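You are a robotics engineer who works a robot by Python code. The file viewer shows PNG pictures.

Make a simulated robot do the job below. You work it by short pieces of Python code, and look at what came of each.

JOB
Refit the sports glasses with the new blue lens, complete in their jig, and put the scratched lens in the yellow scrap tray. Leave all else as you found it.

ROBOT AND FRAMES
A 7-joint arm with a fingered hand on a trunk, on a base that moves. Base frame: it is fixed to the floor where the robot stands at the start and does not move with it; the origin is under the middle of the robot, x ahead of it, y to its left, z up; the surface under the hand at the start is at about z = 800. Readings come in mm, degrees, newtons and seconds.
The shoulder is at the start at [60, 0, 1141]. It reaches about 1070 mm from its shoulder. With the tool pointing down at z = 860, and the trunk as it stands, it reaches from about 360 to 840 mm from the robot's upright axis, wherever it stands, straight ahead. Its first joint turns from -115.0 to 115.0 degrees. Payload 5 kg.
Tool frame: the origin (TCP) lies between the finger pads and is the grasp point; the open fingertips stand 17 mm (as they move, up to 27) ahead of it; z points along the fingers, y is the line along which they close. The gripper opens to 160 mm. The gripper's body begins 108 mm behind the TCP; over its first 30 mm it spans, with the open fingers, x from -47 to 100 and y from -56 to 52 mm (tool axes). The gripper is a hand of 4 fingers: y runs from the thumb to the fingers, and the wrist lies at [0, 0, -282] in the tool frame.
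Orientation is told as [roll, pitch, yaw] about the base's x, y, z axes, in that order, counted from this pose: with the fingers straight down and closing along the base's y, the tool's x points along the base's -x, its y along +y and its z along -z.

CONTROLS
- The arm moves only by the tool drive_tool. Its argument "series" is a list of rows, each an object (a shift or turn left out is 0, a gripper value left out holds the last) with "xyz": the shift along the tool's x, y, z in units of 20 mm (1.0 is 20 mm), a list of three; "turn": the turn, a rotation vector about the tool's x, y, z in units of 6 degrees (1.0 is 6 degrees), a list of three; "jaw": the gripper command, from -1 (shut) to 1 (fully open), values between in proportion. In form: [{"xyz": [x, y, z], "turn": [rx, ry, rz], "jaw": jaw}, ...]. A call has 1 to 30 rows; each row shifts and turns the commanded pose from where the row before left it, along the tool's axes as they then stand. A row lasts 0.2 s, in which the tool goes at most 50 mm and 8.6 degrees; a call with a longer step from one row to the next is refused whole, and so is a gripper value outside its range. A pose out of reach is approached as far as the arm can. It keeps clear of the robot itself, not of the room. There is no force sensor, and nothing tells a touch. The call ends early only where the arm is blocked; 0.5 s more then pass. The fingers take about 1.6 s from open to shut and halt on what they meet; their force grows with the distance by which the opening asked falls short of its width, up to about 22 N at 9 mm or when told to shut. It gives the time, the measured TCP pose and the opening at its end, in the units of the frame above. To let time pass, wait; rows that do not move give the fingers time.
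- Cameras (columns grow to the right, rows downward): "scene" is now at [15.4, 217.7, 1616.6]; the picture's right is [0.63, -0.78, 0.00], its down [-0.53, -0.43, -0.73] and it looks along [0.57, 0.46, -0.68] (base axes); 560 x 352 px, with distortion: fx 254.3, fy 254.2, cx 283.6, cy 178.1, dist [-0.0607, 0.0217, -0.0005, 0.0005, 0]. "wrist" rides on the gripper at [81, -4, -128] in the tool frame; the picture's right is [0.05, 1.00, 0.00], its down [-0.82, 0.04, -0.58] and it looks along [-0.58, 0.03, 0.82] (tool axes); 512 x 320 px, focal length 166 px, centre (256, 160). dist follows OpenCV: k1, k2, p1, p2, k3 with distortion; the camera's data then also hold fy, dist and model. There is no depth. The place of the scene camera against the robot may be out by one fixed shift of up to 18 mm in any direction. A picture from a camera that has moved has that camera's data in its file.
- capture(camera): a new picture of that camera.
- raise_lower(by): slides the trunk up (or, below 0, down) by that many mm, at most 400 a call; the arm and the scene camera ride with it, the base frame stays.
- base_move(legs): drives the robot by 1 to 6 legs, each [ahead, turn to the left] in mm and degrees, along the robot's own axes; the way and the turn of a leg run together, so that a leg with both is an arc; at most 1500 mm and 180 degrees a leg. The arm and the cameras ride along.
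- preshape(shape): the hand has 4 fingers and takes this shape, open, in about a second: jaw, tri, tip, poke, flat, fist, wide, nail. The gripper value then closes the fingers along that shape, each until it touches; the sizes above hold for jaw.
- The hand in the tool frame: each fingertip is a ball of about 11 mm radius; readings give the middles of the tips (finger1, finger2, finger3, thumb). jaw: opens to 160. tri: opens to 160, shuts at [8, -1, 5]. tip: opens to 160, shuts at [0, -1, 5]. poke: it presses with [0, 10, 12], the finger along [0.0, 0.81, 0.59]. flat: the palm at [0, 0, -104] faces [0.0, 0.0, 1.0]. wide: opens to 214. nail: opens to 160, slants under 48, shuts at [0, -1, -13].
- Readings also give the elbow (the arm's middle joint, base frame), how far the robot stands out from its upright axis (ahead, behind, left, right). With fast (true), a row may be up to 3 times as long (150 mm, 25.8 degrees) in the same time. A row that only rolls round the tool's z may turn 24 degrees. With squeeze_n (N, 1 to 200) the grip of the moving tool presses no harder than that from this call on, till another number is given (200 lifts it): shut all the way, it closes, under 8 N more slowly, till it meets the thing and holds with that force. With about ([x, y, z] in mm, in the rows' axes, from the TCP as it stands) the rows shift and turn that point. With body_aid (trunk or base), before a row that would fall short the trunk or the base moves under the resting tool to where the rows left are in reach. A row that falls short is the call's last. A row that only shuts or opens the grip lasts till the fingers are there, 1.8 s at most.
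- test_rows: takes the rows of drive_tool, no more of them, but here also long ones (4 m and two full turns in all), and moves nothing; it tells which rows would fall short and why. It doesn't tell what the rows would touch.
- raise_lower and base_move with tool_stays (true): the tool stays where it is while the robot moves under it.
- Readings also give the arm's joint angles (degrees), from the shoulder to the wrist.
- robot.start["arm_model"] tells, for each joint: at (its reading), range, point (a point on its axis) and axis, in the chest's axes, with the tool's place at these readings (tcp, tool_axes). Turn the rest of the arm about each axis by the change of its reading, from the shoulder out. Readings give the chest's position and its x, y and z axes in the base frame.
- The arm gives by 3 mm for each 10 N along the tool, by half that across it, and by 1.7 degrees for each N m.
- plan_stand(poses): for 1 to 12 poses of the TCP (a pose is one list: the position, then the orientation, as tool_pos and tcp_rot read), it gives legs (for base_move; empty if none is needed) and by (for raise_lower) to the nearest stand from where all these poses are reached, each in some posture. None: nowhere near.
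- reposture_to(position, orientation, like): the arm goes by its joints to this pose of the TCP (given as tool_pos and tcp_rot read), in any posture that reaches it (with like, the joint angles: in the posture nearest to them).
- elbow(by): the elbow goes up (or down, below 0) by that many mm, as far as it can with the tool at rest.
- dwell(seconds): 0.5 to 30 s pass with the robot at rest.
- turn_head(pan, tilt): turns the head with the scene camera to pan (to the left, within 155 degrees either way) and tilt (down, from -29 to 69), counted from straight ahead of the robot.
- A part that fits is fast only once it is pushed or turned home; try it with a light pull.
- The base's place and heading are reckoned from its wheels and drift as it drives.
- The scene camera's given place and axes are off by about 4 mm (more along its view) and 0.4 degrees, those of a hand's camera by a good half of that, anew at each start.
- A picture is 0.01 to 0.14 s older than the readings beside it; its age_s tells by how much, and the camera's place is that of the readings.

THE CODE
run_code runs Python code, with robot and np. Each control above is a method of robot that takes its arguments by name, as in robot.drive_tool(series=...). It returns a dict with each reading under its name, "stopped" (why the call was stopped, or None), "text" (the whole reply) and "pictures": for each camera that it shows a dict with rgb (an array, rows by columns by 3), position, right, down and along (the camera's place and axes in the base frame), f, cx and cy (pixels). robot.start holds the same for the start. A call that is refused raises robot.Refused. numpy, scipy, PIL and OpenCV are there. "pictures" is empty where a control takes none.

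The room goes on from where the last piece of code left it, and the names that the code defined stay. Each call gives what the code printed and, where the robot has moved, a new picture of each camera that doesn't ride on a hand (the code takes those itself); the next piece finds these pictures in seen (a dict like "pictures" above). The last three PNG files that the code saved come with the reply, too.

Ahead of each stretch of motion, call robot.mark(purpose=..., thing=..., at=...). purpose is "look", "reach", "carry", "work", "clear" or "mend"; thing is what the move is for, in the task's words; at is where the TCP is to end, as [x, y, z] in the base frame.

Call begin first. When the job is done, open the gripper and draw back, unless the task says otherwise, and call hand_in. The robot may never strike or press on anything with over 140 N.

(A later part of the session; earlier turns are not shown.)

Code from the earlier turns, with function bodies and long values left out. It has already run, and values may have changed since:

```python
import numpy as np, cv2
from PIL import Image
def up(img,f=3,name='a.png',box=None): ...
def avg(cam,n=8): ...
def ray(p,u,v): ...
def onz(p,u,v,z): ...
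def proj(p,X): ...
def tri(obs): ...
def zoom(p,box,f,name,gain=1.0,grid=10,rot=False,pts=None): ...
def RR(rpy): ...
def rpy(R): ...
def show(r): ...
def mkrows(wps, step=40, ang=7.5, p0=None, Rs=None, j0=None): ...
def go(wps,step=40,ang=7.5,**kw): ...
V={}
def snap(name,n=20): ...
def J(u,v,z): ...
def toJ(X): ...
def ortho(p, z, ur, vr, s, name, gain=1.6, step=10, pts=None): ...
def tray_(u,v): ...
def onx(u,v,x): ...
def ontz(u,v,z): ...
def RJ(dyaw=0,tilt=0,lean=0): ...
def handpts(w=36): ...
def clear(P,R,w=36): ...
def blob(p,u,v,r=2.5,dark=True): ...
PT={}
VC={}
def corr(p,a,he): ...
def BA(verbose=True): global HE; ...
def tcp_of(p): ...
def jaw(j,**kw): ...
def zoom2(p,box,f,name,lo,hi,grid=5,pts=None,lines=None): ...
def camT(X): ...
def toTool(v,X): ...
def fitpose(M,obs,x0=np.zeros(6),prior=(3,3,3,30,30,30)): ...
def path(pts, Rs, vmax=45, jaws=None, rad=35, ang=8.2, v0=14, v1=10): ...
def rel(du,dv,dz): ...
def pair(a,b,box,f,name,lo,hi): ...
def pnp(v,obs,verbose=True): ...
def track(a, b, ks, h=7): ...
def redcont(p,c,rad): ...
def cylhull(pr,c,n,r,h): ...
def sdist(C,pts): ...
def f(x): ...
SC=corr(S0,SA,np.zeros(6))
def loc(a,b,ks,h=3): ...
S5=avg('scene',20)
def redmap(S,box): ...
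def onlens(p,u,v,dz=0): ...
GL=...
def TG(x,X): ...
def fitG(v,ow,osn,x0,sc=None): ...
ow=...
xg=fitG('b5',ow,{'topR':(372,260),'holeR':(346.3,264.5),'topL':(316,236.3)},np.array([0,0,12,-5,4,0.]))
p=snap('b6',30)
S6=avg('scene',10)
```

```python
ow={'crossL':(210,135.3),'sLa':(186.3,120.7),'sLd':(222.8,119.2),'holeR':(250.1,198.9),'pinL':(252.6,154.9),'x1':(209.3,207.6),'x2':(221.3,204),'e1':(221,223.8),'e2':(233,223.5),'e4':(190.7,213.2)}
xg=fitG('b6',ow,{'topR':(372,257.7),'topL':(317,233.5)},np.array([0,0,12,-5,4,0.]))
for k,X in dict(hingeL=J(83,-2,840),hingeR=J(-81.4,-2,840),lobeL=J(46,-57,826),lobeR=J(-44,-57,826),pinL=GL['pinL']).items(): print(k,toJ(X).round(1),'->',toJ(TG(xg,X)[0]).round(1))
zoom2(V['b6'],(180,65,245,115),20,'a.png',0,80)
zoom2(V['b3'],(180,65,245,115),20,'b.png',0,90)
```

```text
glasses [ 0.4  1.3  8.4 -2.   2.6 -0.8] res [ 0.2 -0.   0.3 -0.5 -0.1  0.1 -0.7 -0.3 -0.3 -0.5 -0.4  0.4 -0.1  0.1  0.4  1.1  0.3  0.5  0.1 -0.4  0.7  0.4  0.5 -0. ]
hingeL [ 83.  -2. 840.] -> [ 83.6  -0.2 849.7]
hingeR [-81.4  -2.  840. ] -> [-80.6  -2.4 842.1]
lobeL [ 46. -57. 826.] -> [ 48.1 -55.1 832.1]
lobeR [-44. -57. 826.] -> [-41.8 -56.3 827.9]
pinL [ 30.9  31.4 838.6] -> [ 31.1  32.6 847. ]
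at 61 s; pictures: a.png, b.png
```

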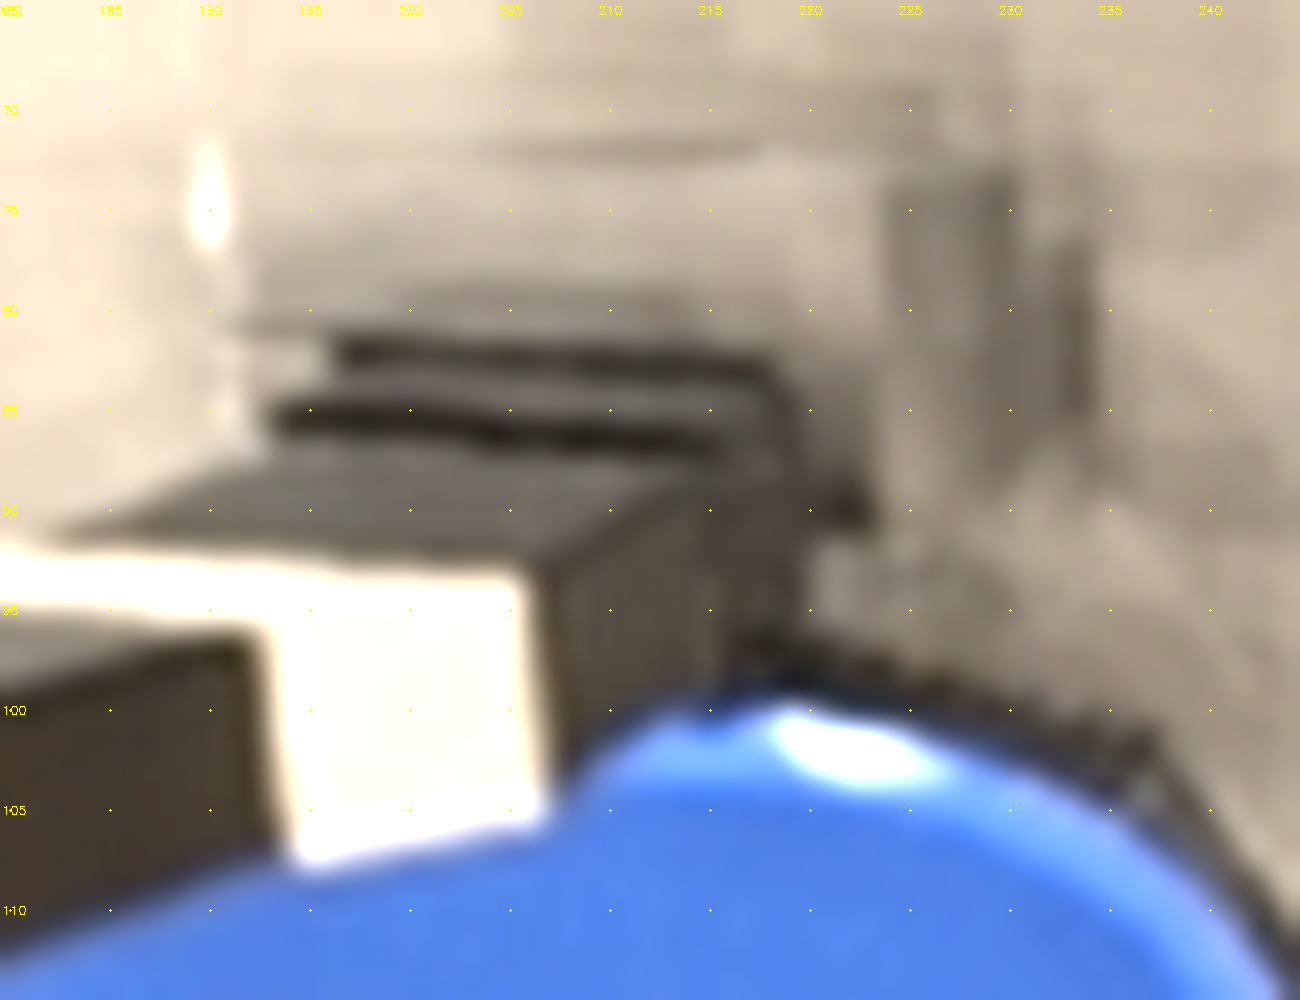

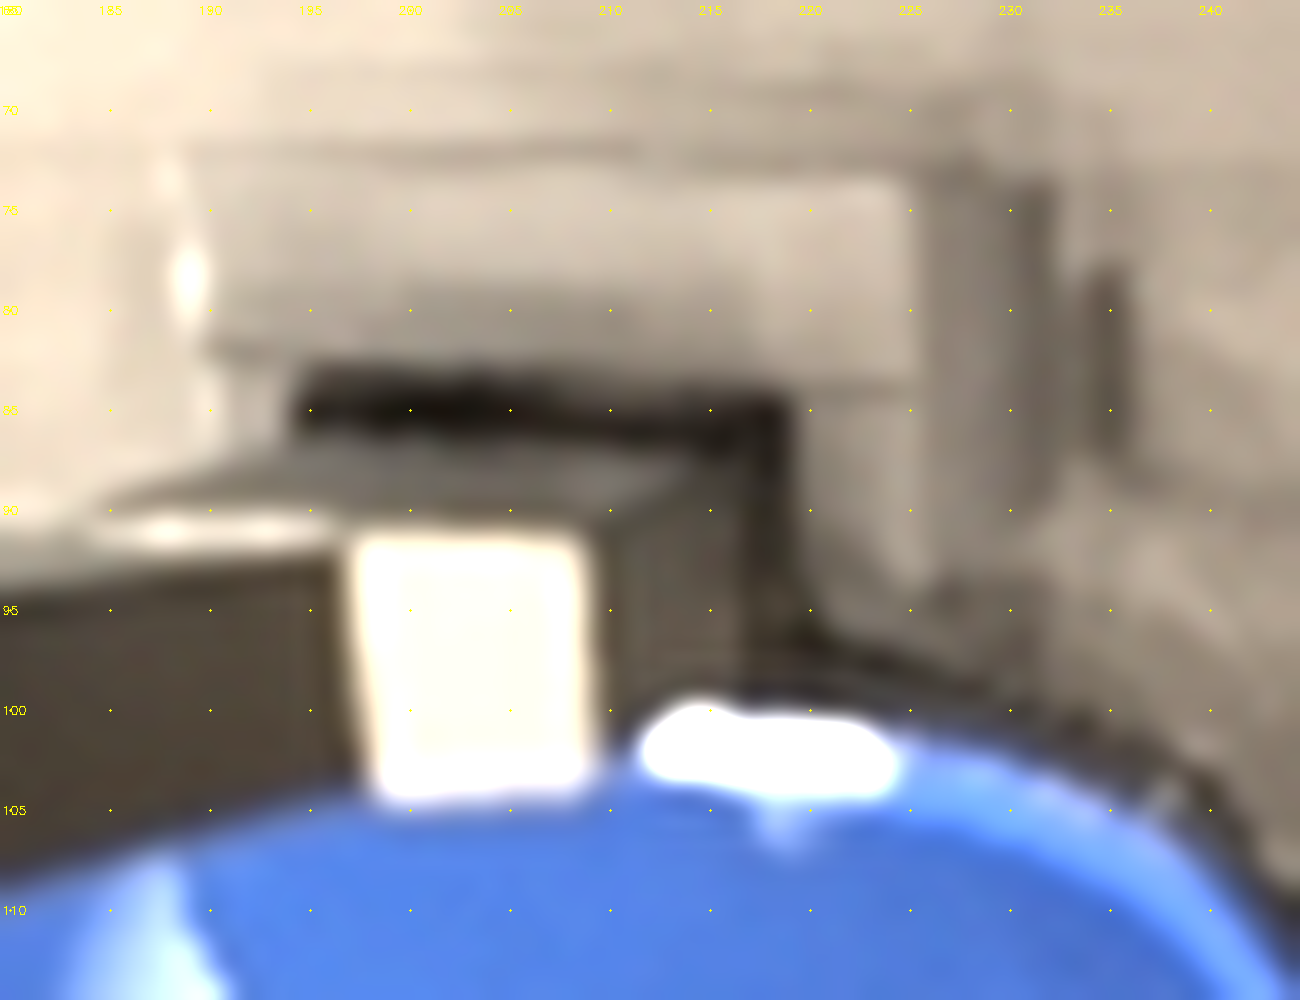

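```python
r=go([(rel(0,0,5.3),None,None),(rel(-0.4,-1.4,5.3),None,None),(rel(-0.4,-1.4,5.3),None,None),(rel(-0.4,-1.4,0),None,None,1.8)])
p=snap('b7',30)
P,R=loc('b1','b7',['jigFR','jigFL','jigNL','rackFL'],4)
zoom2(p,(180,65,245,115),20,'a.png',0,80)
zoom2(p,(165,165,280,270),11,'b.png',0,150)
```

```text
t 62.3 pos [452.9, 380.6, 839.0] rot [0.0, 7.1, -77.8] w 10.4 stop None | cmd [452.9 378.7 835.3] [ -0.   7. -78.]
  tips [[30.1, 100.7, 2.8], [-0.5, 14.5, -12.1], [-30.4, 95.6, 5.3], [-0.4, -20.4, -14.8]] q [-30.4, 39.5, 13.0, 106.6, -13.0, 36.2, 21.9] chest [-0.3, 0.8, 1143.0]
std 3.14970491201033
b7 cam [434.5 443.1 973.1] in tool [  81.1   -4.8 -125. ]
['jigFR', 'jigFL', 'jigNL', 'rackFL']
b7 tcp [ 31.4  33.2 836.6] act-cmd [1.9 0.6 1.3] rms 0.06
at 62 s; pictures: scene, a.png, b.png
```

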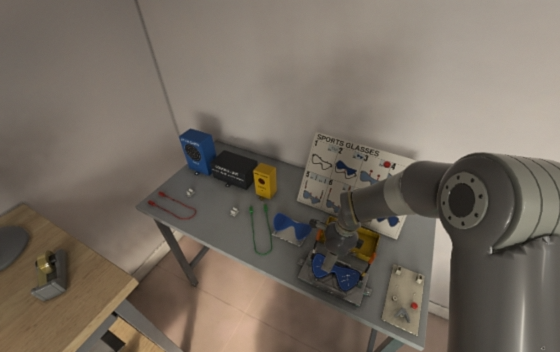

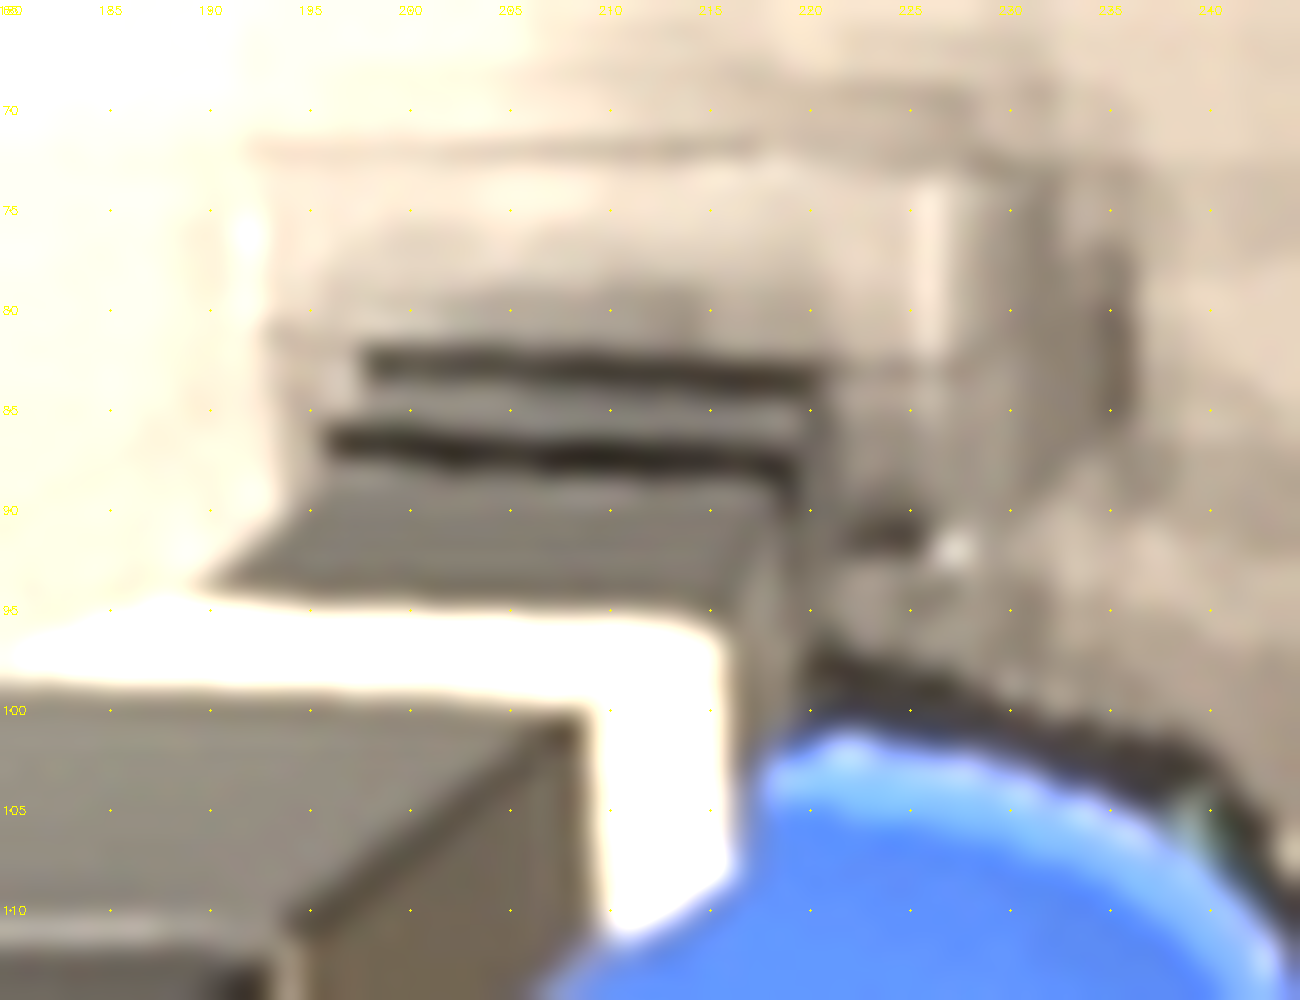

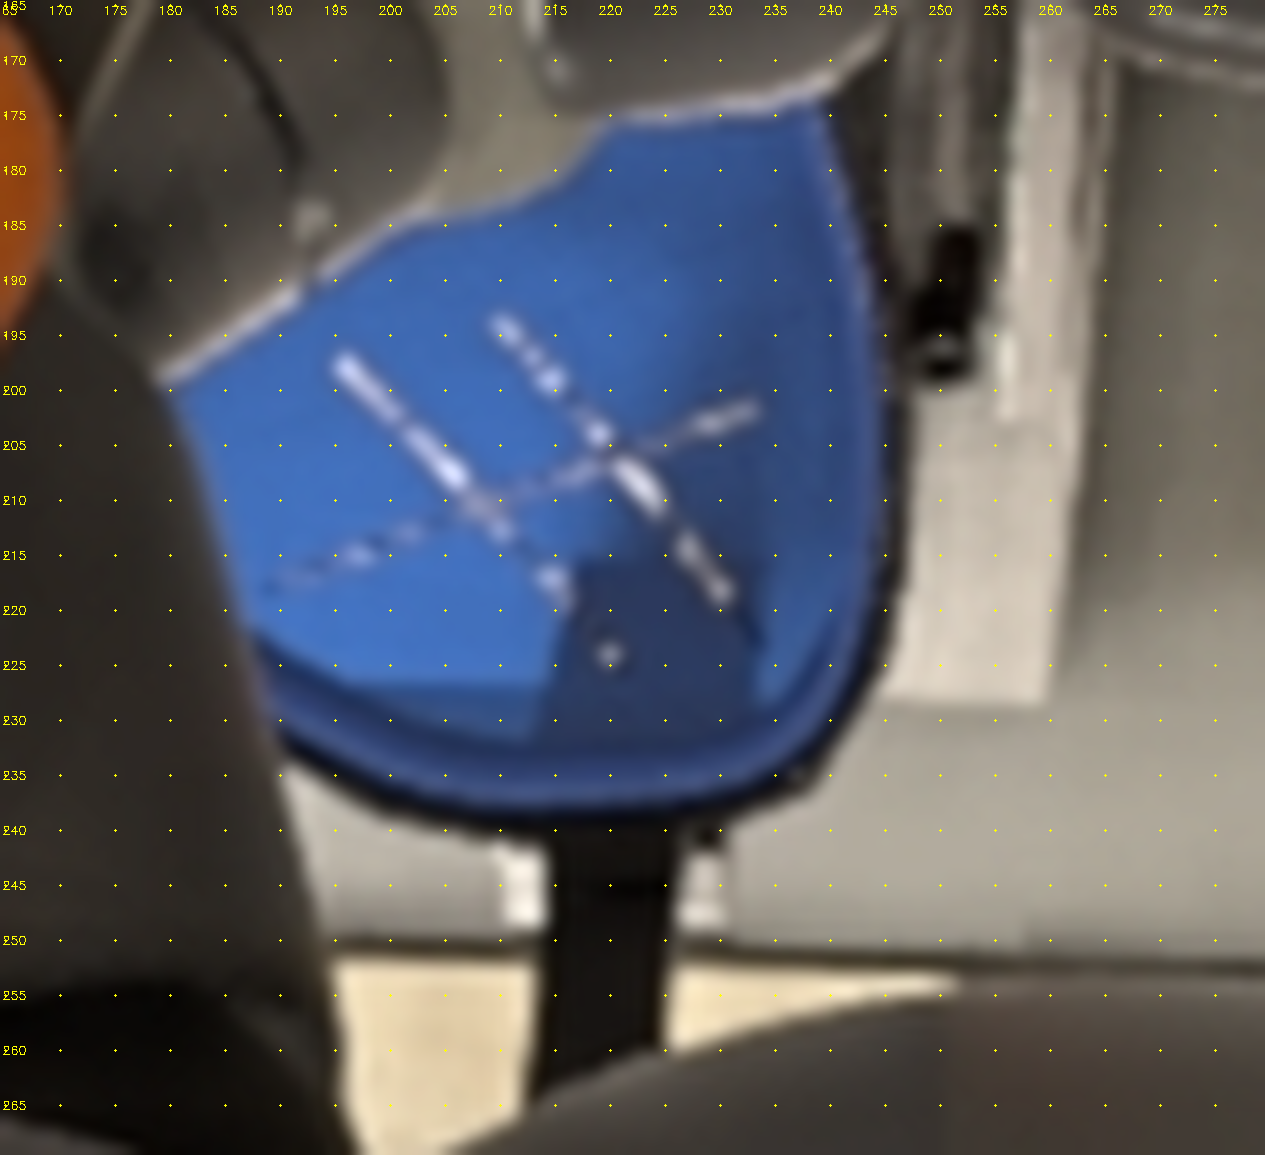

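```python
S6=avg('scene',10)
zoom2(V['b7'],(130,60,290,160),9,'a.png',0,130)
zoom(S6,(295,220,385,305),12,'c.png',1.5,pts=proj(SC,[GL['topL'],GL['topR']]))
zoom(V['b7'],(0,0,512,320),3,'b.png',1.5,grid=20)
```

```text
std 0.7282834345435184
at 62 s; pictures: a.png, c.png, b.png
```

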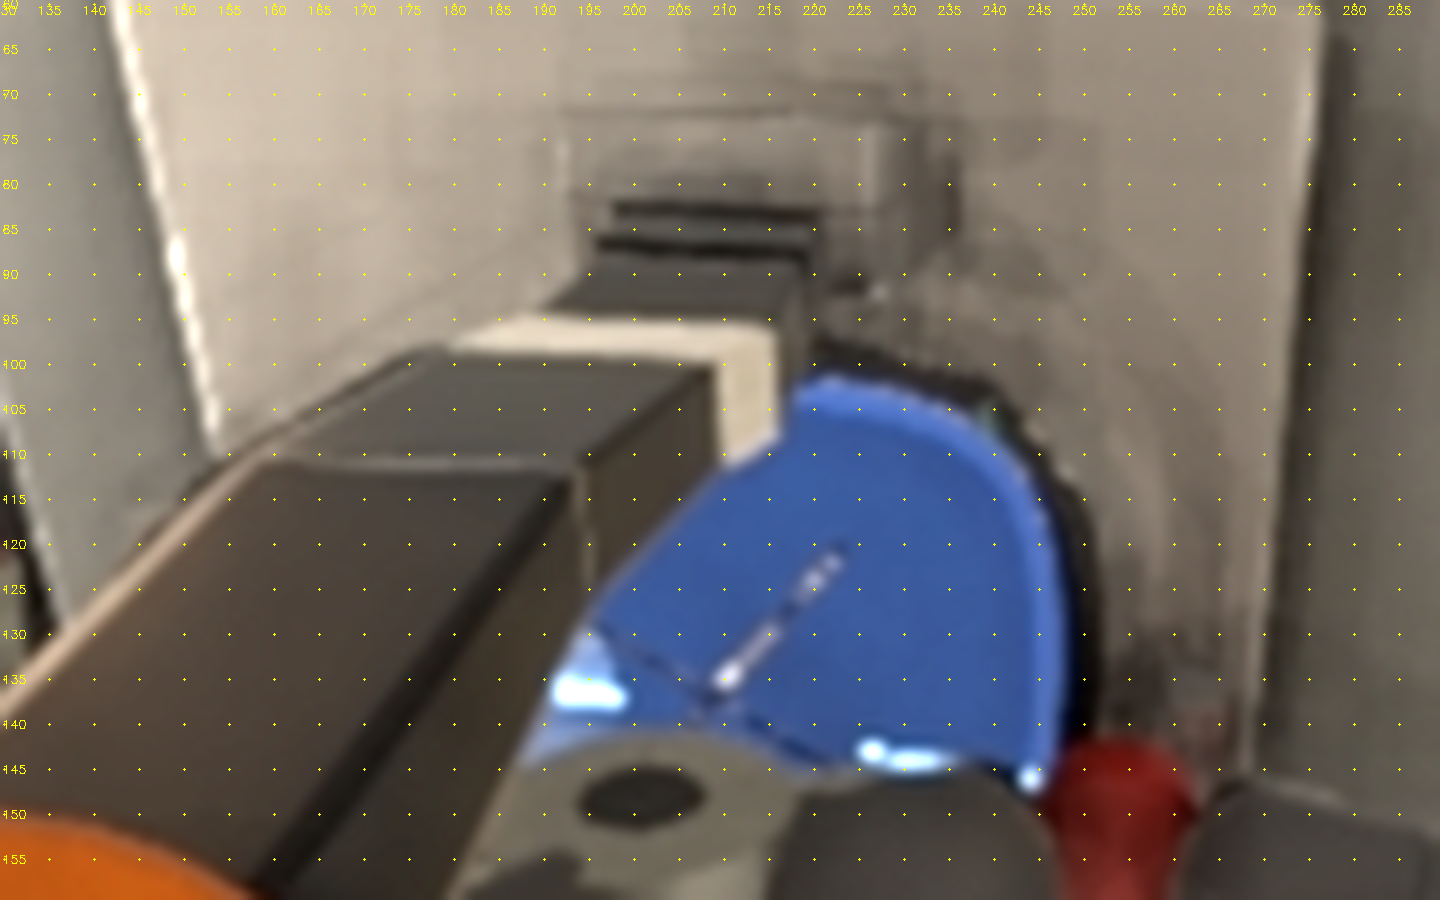

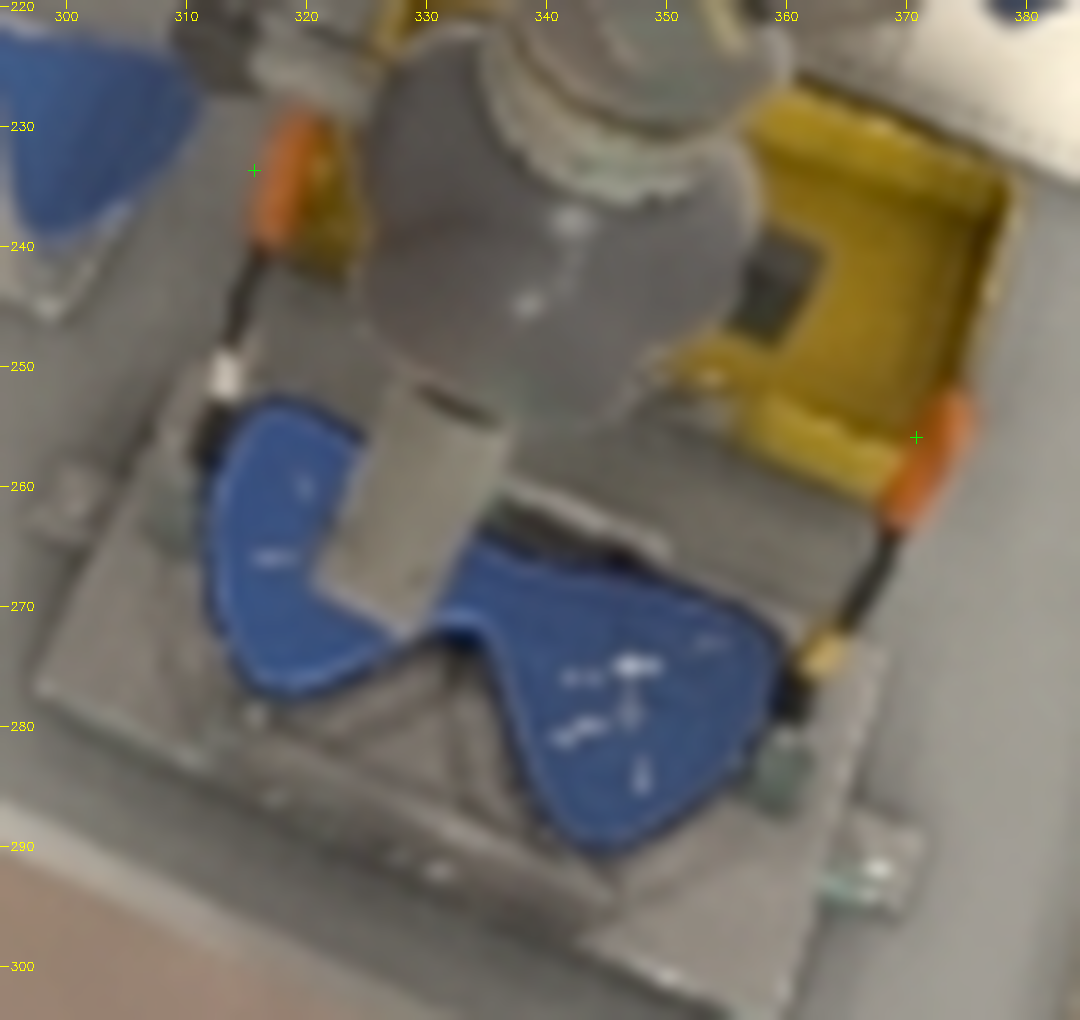

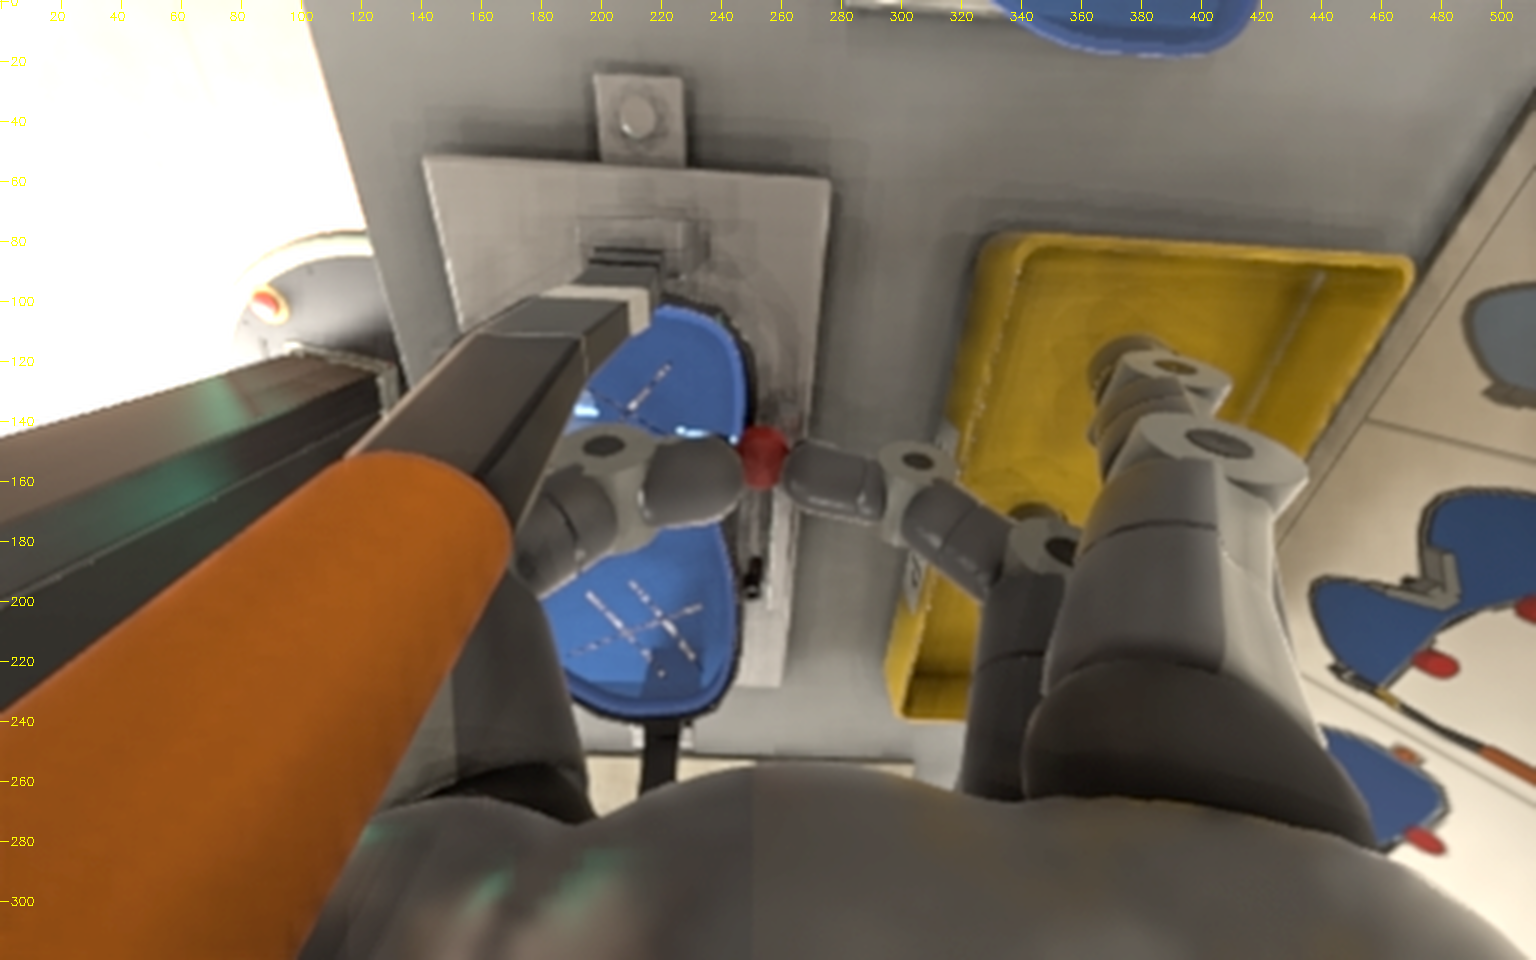

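```python
ow={'crossL':(208.7,137.3),'sLd':(223.2,120.7),'holeR':(250,197.9),'pinL':(253.6,153.8),'x1':(208.3,210.6),'x2':(220.3,206.3),'e1':(221.7,226),'e2':(233.8,223.3),'e3':(233.6,201.5),'e4':(188.5,218)}
xg=fitG('b7',ow,{'topR':(374,253.2),'topL':(320,229.3)},np.array([0,0,6,3,3,0.]))
for k,X in dict(hingeL=J(83,-2,840),hingeR=J(-81.4,-2,840),lobeL=J(46,-57,826),lobeR=J(-44,-57,826),pinL=GL['pinL'],holeR=GL['holeR'],topL=GL['topL'],boss=GL['boss']).items(): print(k,toJ(X).round(1),'->',toJ(TG(xg,X)[0]).round(1))
for v,pts in(('b7',[(197.8,81.5),(220.6,82.8),(195.7,86),(219.3,87.3),(221,92)]),('b6',[(196,81),(218.2,82.2),(192.7,84.8),(215.5,86.2),(219.7,92)]),('b3',[(194.3,82.8),(219,84.3),(194,85.5),(216.7,87)])):
    print(v,[toJ(onz(VC[v],*px,z)).round(1)[:2].tolist() for px,z in zip(pts,(848,848,857 if v!='b3' else 848,857 if v!='b3' else 848,848))])
```

```text
glasses [ 0.5 -0.6  3.9  5.5  3.1 -0.6] res [ 0.3 -0.2  0.1 -0.4 -0.9 -0.3 -0.5  0.1 -0.2  0.3  0.4 -0.5  0.2  0.6  0.1  1.1 -0.4  0.1  0.7 -0.3  0.5  0.1  0.2 -0.1]
hingeL [ 83.  -2. 840.] -> [ 83.4  -1.1 849.8]
hingeR [-81.4  -2.  840. ] -> [-80.8  -3.3 841.1]
lobeL [ 46. -57. 826.] -> [ 47.7 -57.7 839.2]
lobeR [-44. -57. 826.] -> [-42.2 -58.9 834.5]
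pinL [ 30.9  31.4 838.6] -> [ 31.2  31.3 842.5]
holeR [-29.3  31.2 830.7] -> [-28.5  29.5 831.5]
topL [ 82.5  -1.8 985.2] -> [ 75.   12.9 994.1]
boss [  0.8 -12.  827.4] -> [  2.  -13.4 834. ]
b7 [[87.3, -9.3], [87.4, 6.3], [85.2, -8.2], [85.2, 7.0], [81.4, 6.3]]
b6 [[87.3, -9.5], [87.3, 6.1], [85.5, -9.1], [85.4, 5.9], [80.9, 6.8]]
b3 [[87.1, -10.0], [87.0, 6.0], [85.4, -10.4], [85.3, 4.4]]
at 62 s; pictures: none, as the robot has not moved
```

```python
r=go([(rel(0,0.3,8.2),None,None,2.5)])
p=snap('b8',30); S6=avg('scene',10)
P,R=loc('b1','b8',['jigFR','jigFL','jigNL','rackFL'],4)
zoom2(p,(180,65,245,115),20,'a.png',0,90)
zoom2(p,(165,105,280,245),9,'b.png',0,150)
zoom(S6,(295,220,385,305),12,'c.png',1.5,pts=proj(SC,[GL['topL'],GL['topR']]))
```

```text
t 63.6 pos [454.3, 379.1, 843.3] rot [0.1, 7.1, -77.8] w 0.0 stop None | cmd [453.2 378.8 843.5] [ -0.   7. -78.]
  tips [[30.3, 113.6, -6.1], [-0.5, 5.7, -13.1], [-29.6, 111.8, -5.0], [0.7, -14.7, -13.3]] q [-30.1, 38.8, 13.0, 106.7, -13.1, 36.8, 21.5] chest [0.3, -0.0, 1140.8]
std 3.6852954973029624
b8 cam [436.5 442.  980.1] in tool [  81.6   -3.9 -127.7]
std 0.7283841383738175
['jigFR', 'jigFL', 'jigNL', 'rackFL']
b8 tcp [ 28.8  34.9 842.5] act-cmd [-0.6  1.9 -0.9] rms 0.08
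at 64 s; pictures: scene, a.png, b.png, c.png
```

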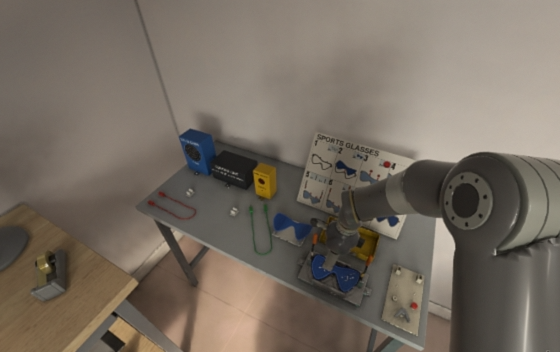

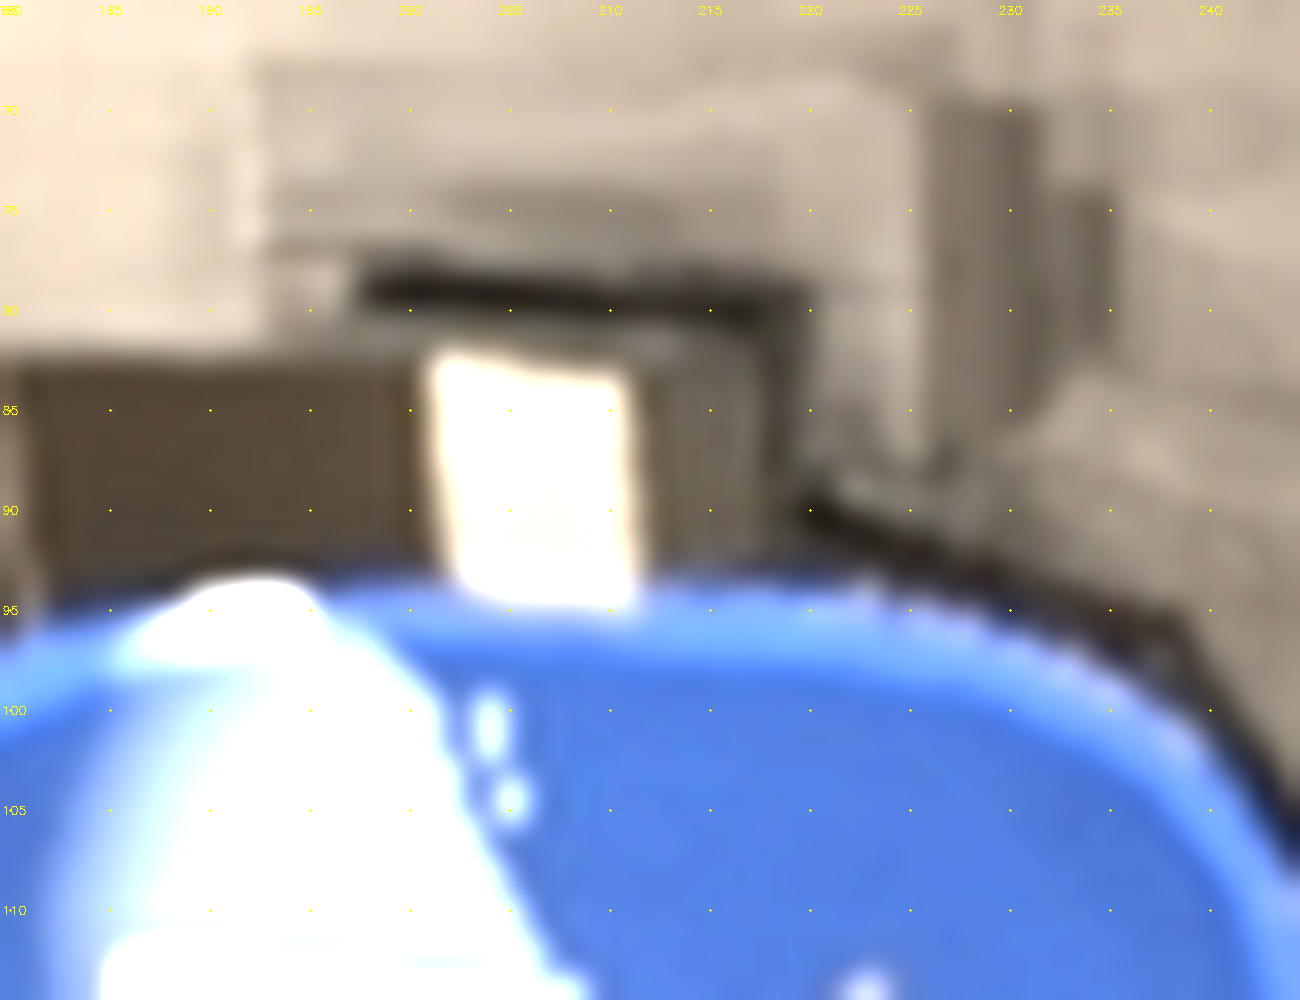

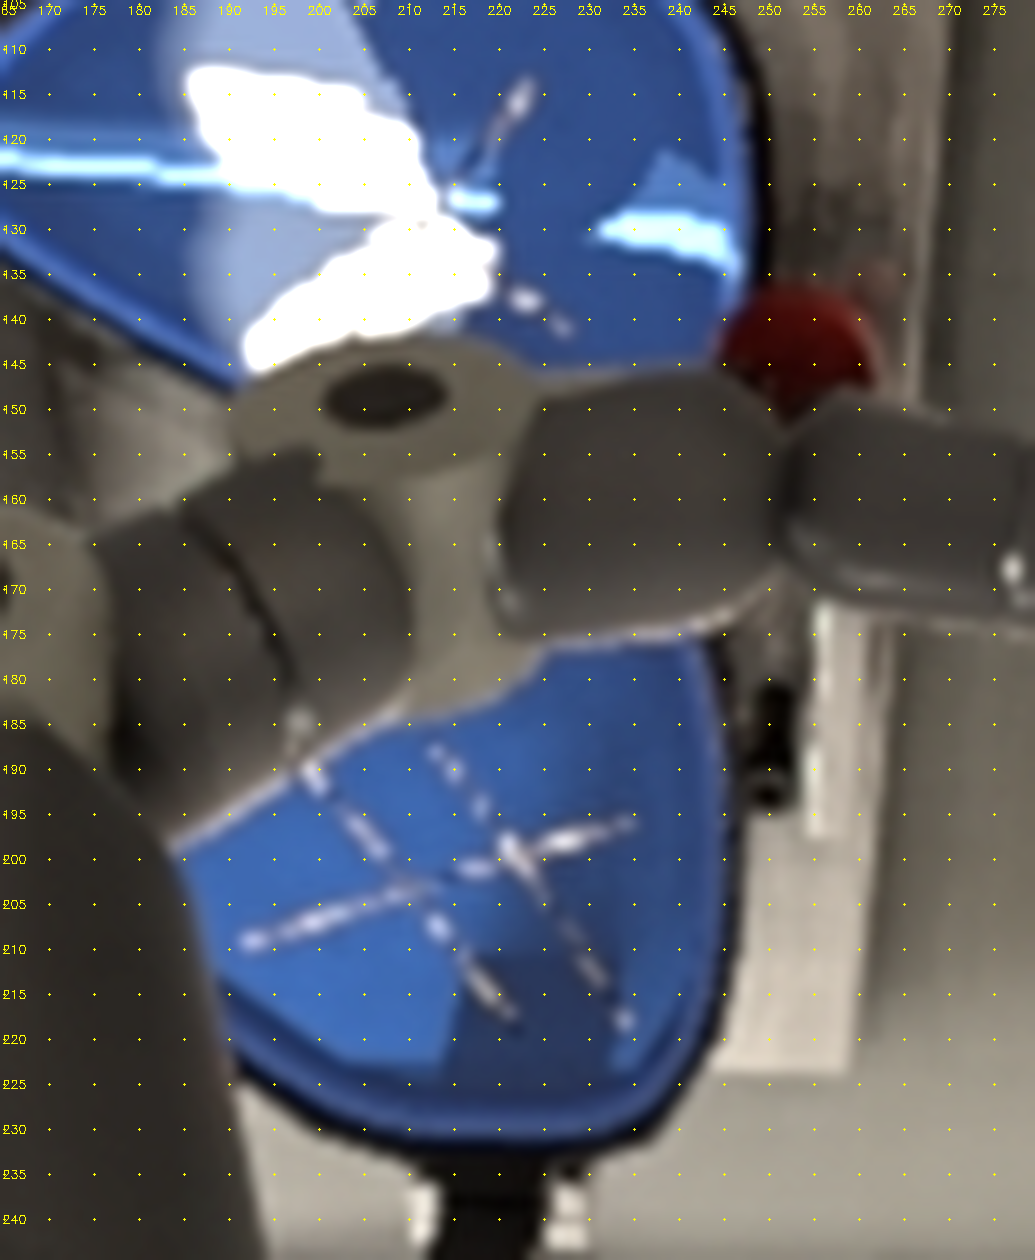

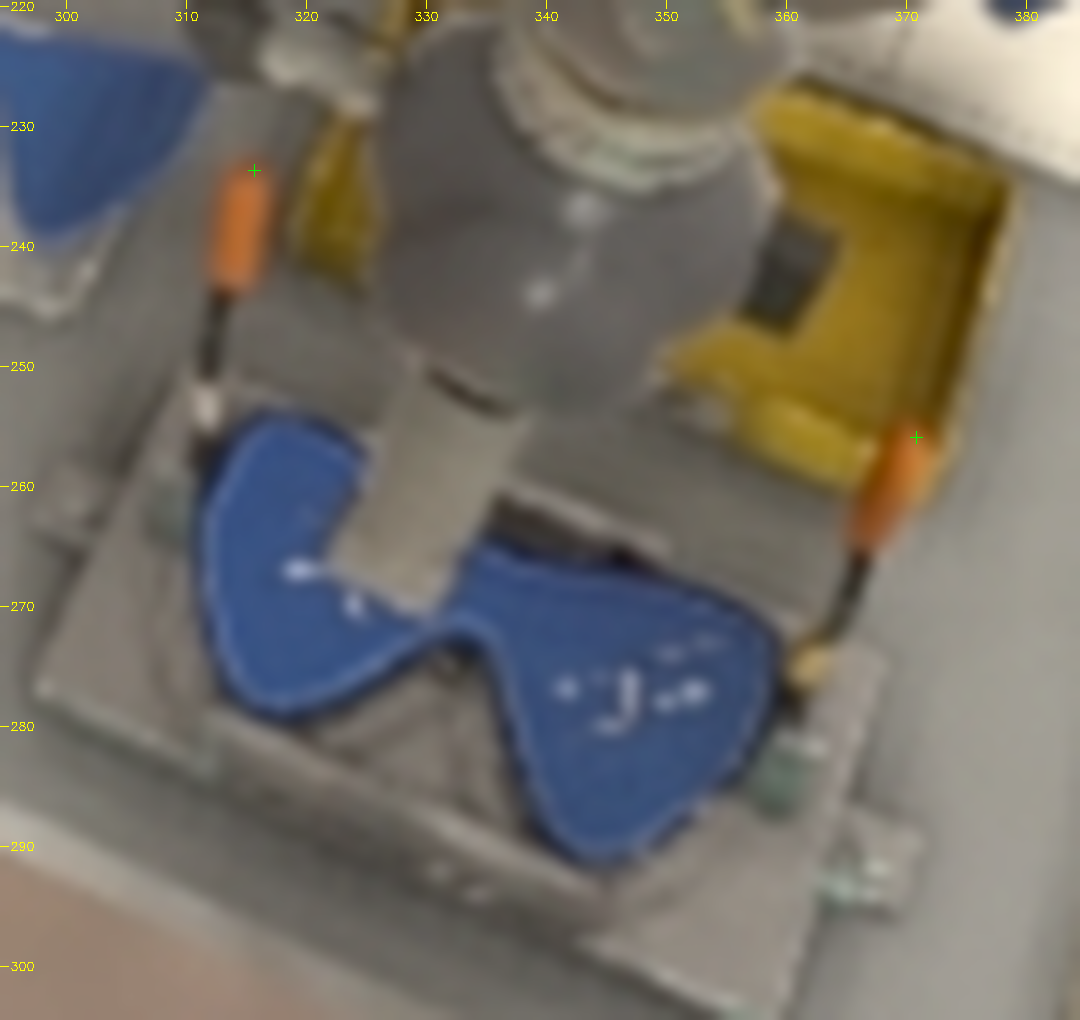

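```python
b8=V['b8']
PT['x1']=GL['x1'];PT['x2']=GL['x2'];PT['hR']=onz(VC['b3'],251.2,202.7,830.7)
PT['hingeT']=onz(VC['b3'],217,87.3,847); PT['frameC']=onz(VC['b3'],240,103.5,846); PT['frameR']=onz(VC['b3'],237.7,242.3,845); PT['wallR']=onz(VC['b3'],256,207.5,831)
for ref in('b3',):
  for v in('b1','b2','b8'):
    o=track(ref,v,['x1','x2','hR','frameR','wallR'],4)
    print(v,{k:(np.array(px)-proj(VC[v],PT[k])[0]).round(2).tolist() for k,px in o.items()})
pair('b1','b8',(225,175,275,240),14,'a.png',0,130)
d=S6['rgb'].astype(float); d0=S5['rgb'].astype(float)
Image.fromarray(np.hstack([zoom2(S5,(350,248,380,295),20,None,0,170),zoom2(S6,(350,248,380,295),20,None,0,170)])).save('b.png')
Image.fromarray(np.hstack([zoom2(S5,(300,228,330,283),18,None,0,170),zoom2(S6,(300,228,330,283),18,None,0,170)])).save('c.png')
```

```text
b1 {'hR': [0.13, 0.0], 'frameR': [0.25, -0.41], 'wallR': [-0.5, -0.27]}
b2 {'hR': [0.26, -0.01], 'frameR': [0.06, -0.02], 'wallR': [-0.37, -0.58]}
b8 {'hR': [0.4, -0.01], 'frameR': [0.42, -0.29], 'wallR': [-0.29, -0.49]}
at 64 s; pictures: a.png, b.png, c.png
```

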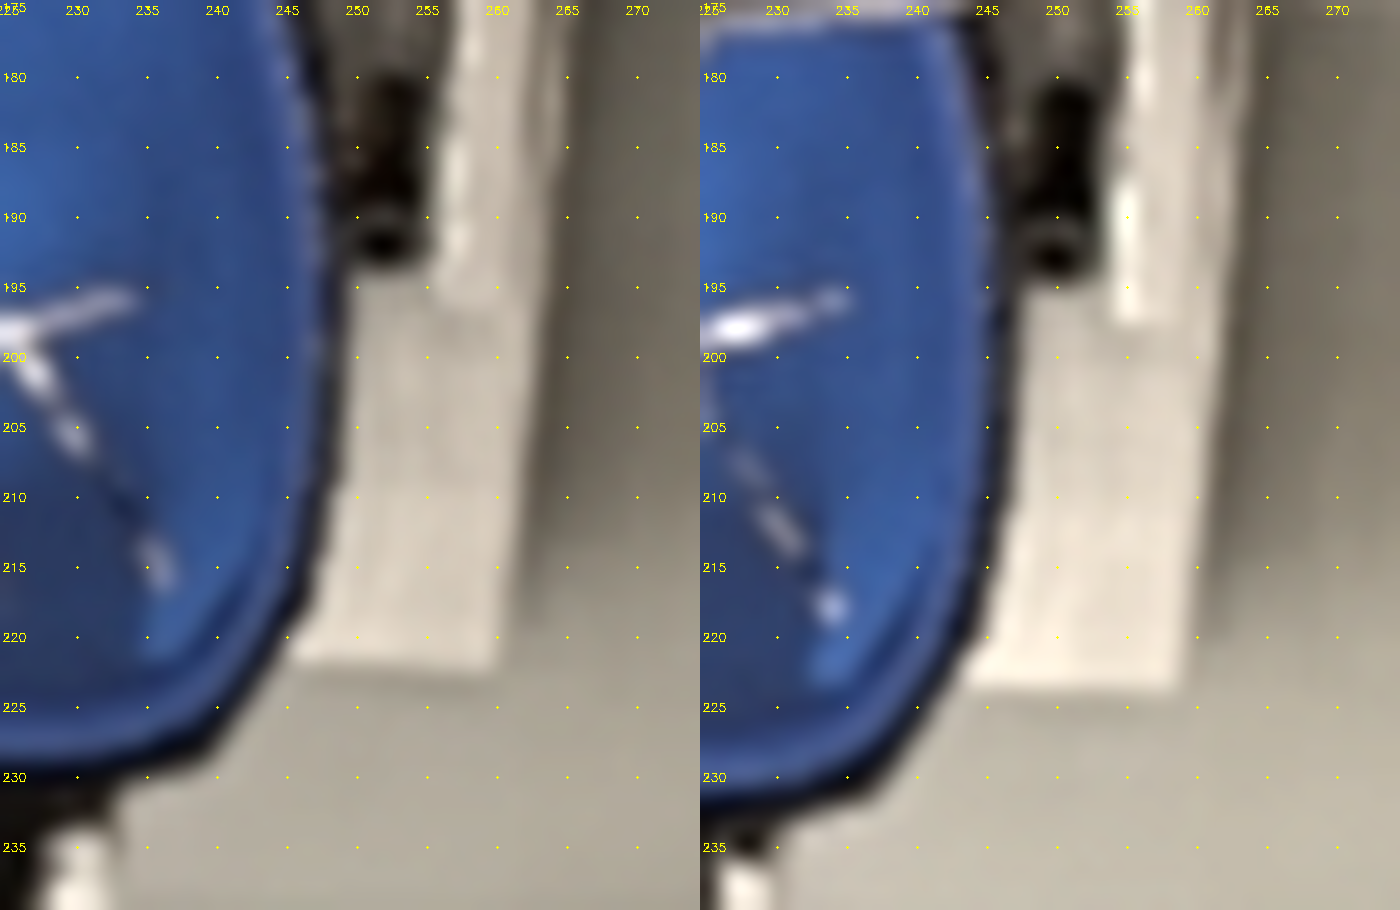

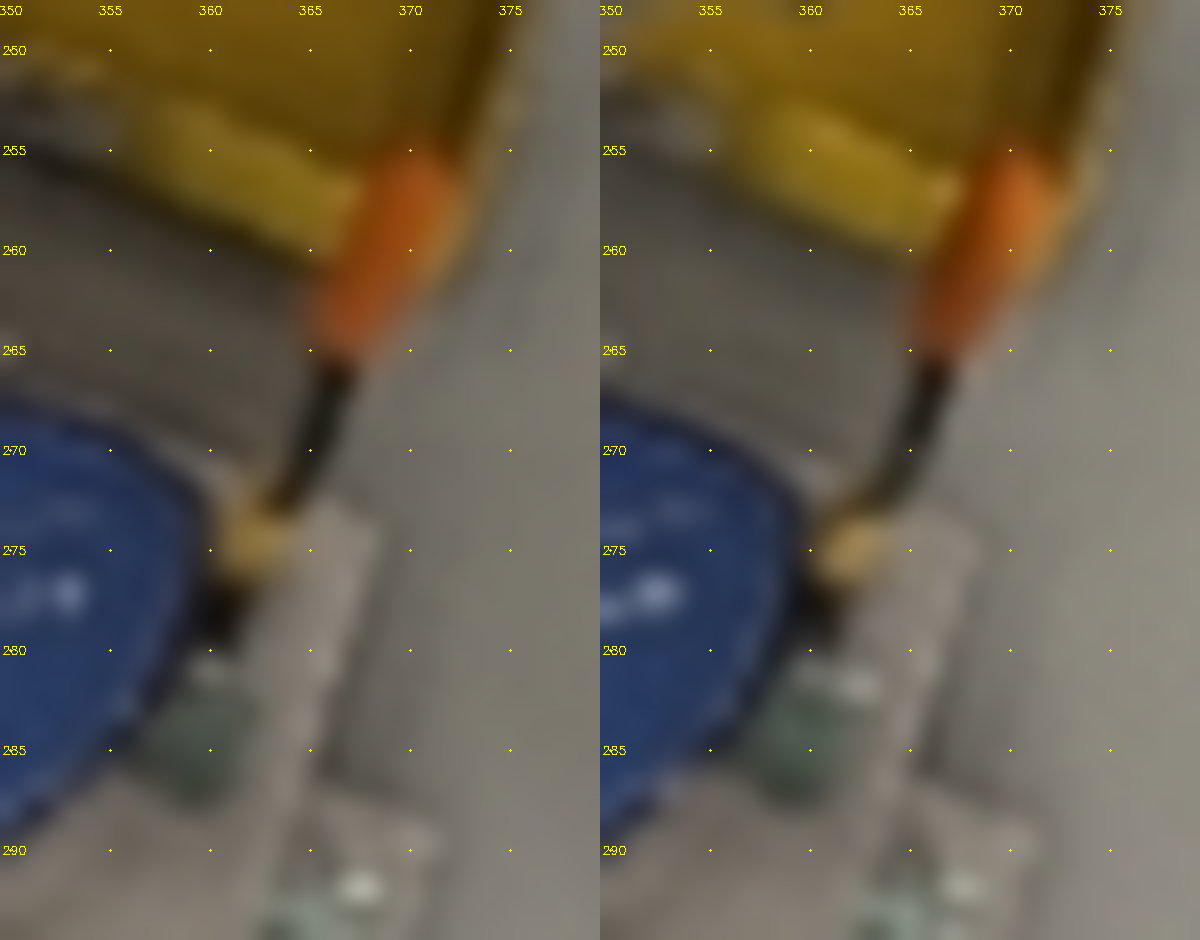

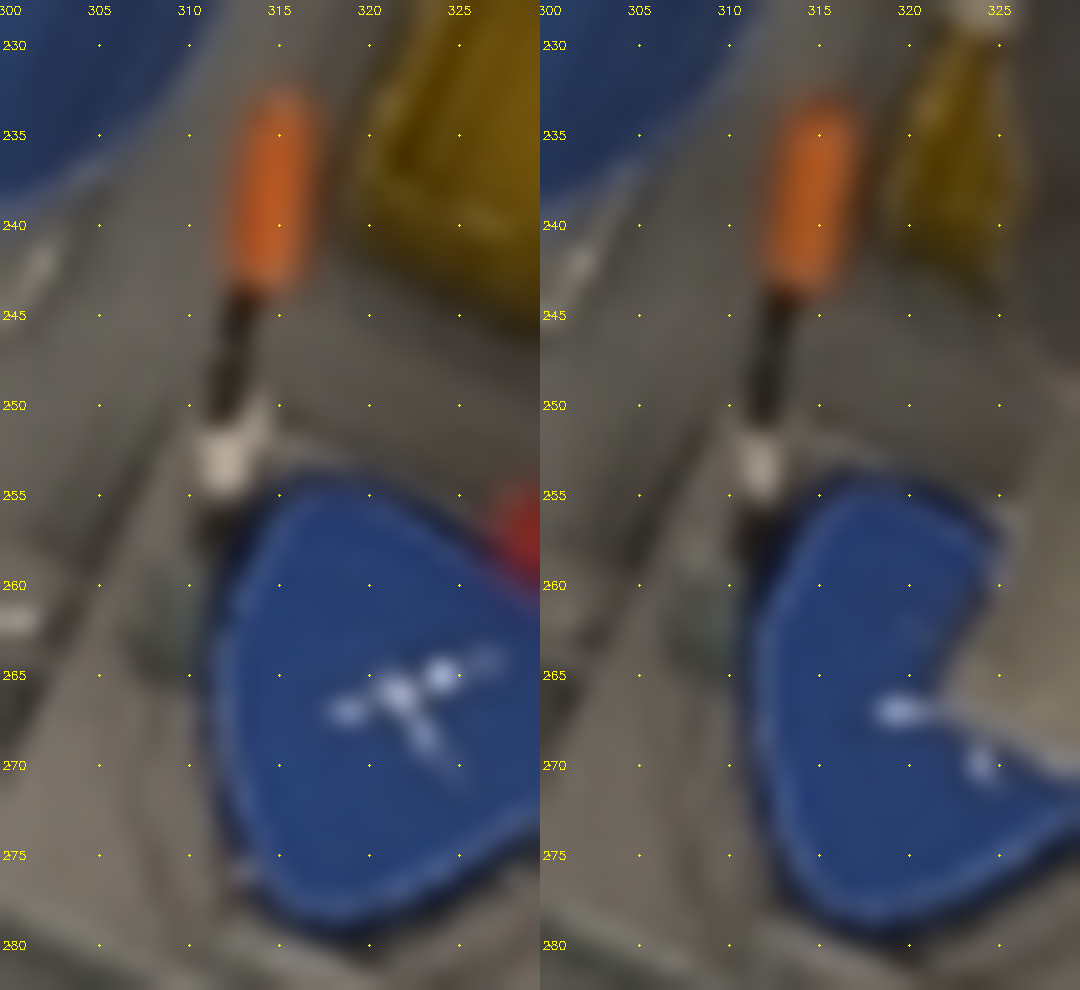

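```python
robot.mark(purpose='mend',thing='sports glasses',at=J(32,35.5,837).round().tolist())
r=go([(rel(3,0.6,-1),None,None),(rel(3,0.6,-11.5),None,None,2.7),(rel(3,0.6,-11.5),None,None)])
p=snap('b9',15)
P,R=loc('b1','b9',['jigFR','jigFL','jigNL','rackFL'],4)
o=track('b2','b9',['hR','frameR','wallR'],4); print({k:(np.array(px)-proj(VC['b9'],PT[k])[0]).round(2).tolist() for k,px in o.items()})
zoom2(p,(165,105,300,245),8,'b.png',0,150)
```

```text
t 65.3 pos [454.1, 383.2, 837.7] rot [0.2, 7.0, -77.8] w 0.0 stop None | cmd [453.2 381.8 832. ] [ -0.   7. -78.]
  tips [[29.9, 104.1, 1.2], [-0.5, 5.7, -13.1], [-30.0, 96.2, 4.0], [-0.2, -11.9, -15.4]] q [-30.9, 39.7, 12.7, 106.2, -13.1, 36.3, 22.2] chest [-0.9, -1.3, 1142.3]
std 2.8037597510178083
b9 cam [434.7 445.6 974. ] in tool [  81.2   -5.3 -127.4]
['jigFR', 'jigFL', 'jigNL', 'rackFL']
b9 tcp [ 33.2  33.8 836.3] act-cmd [0.7 0.2 4.3] rms 0.12
{'hR': [0.0, -0.28], 'frameR': [0.44, -0.41]}
at 65 s; pictures: scene, b.png
```

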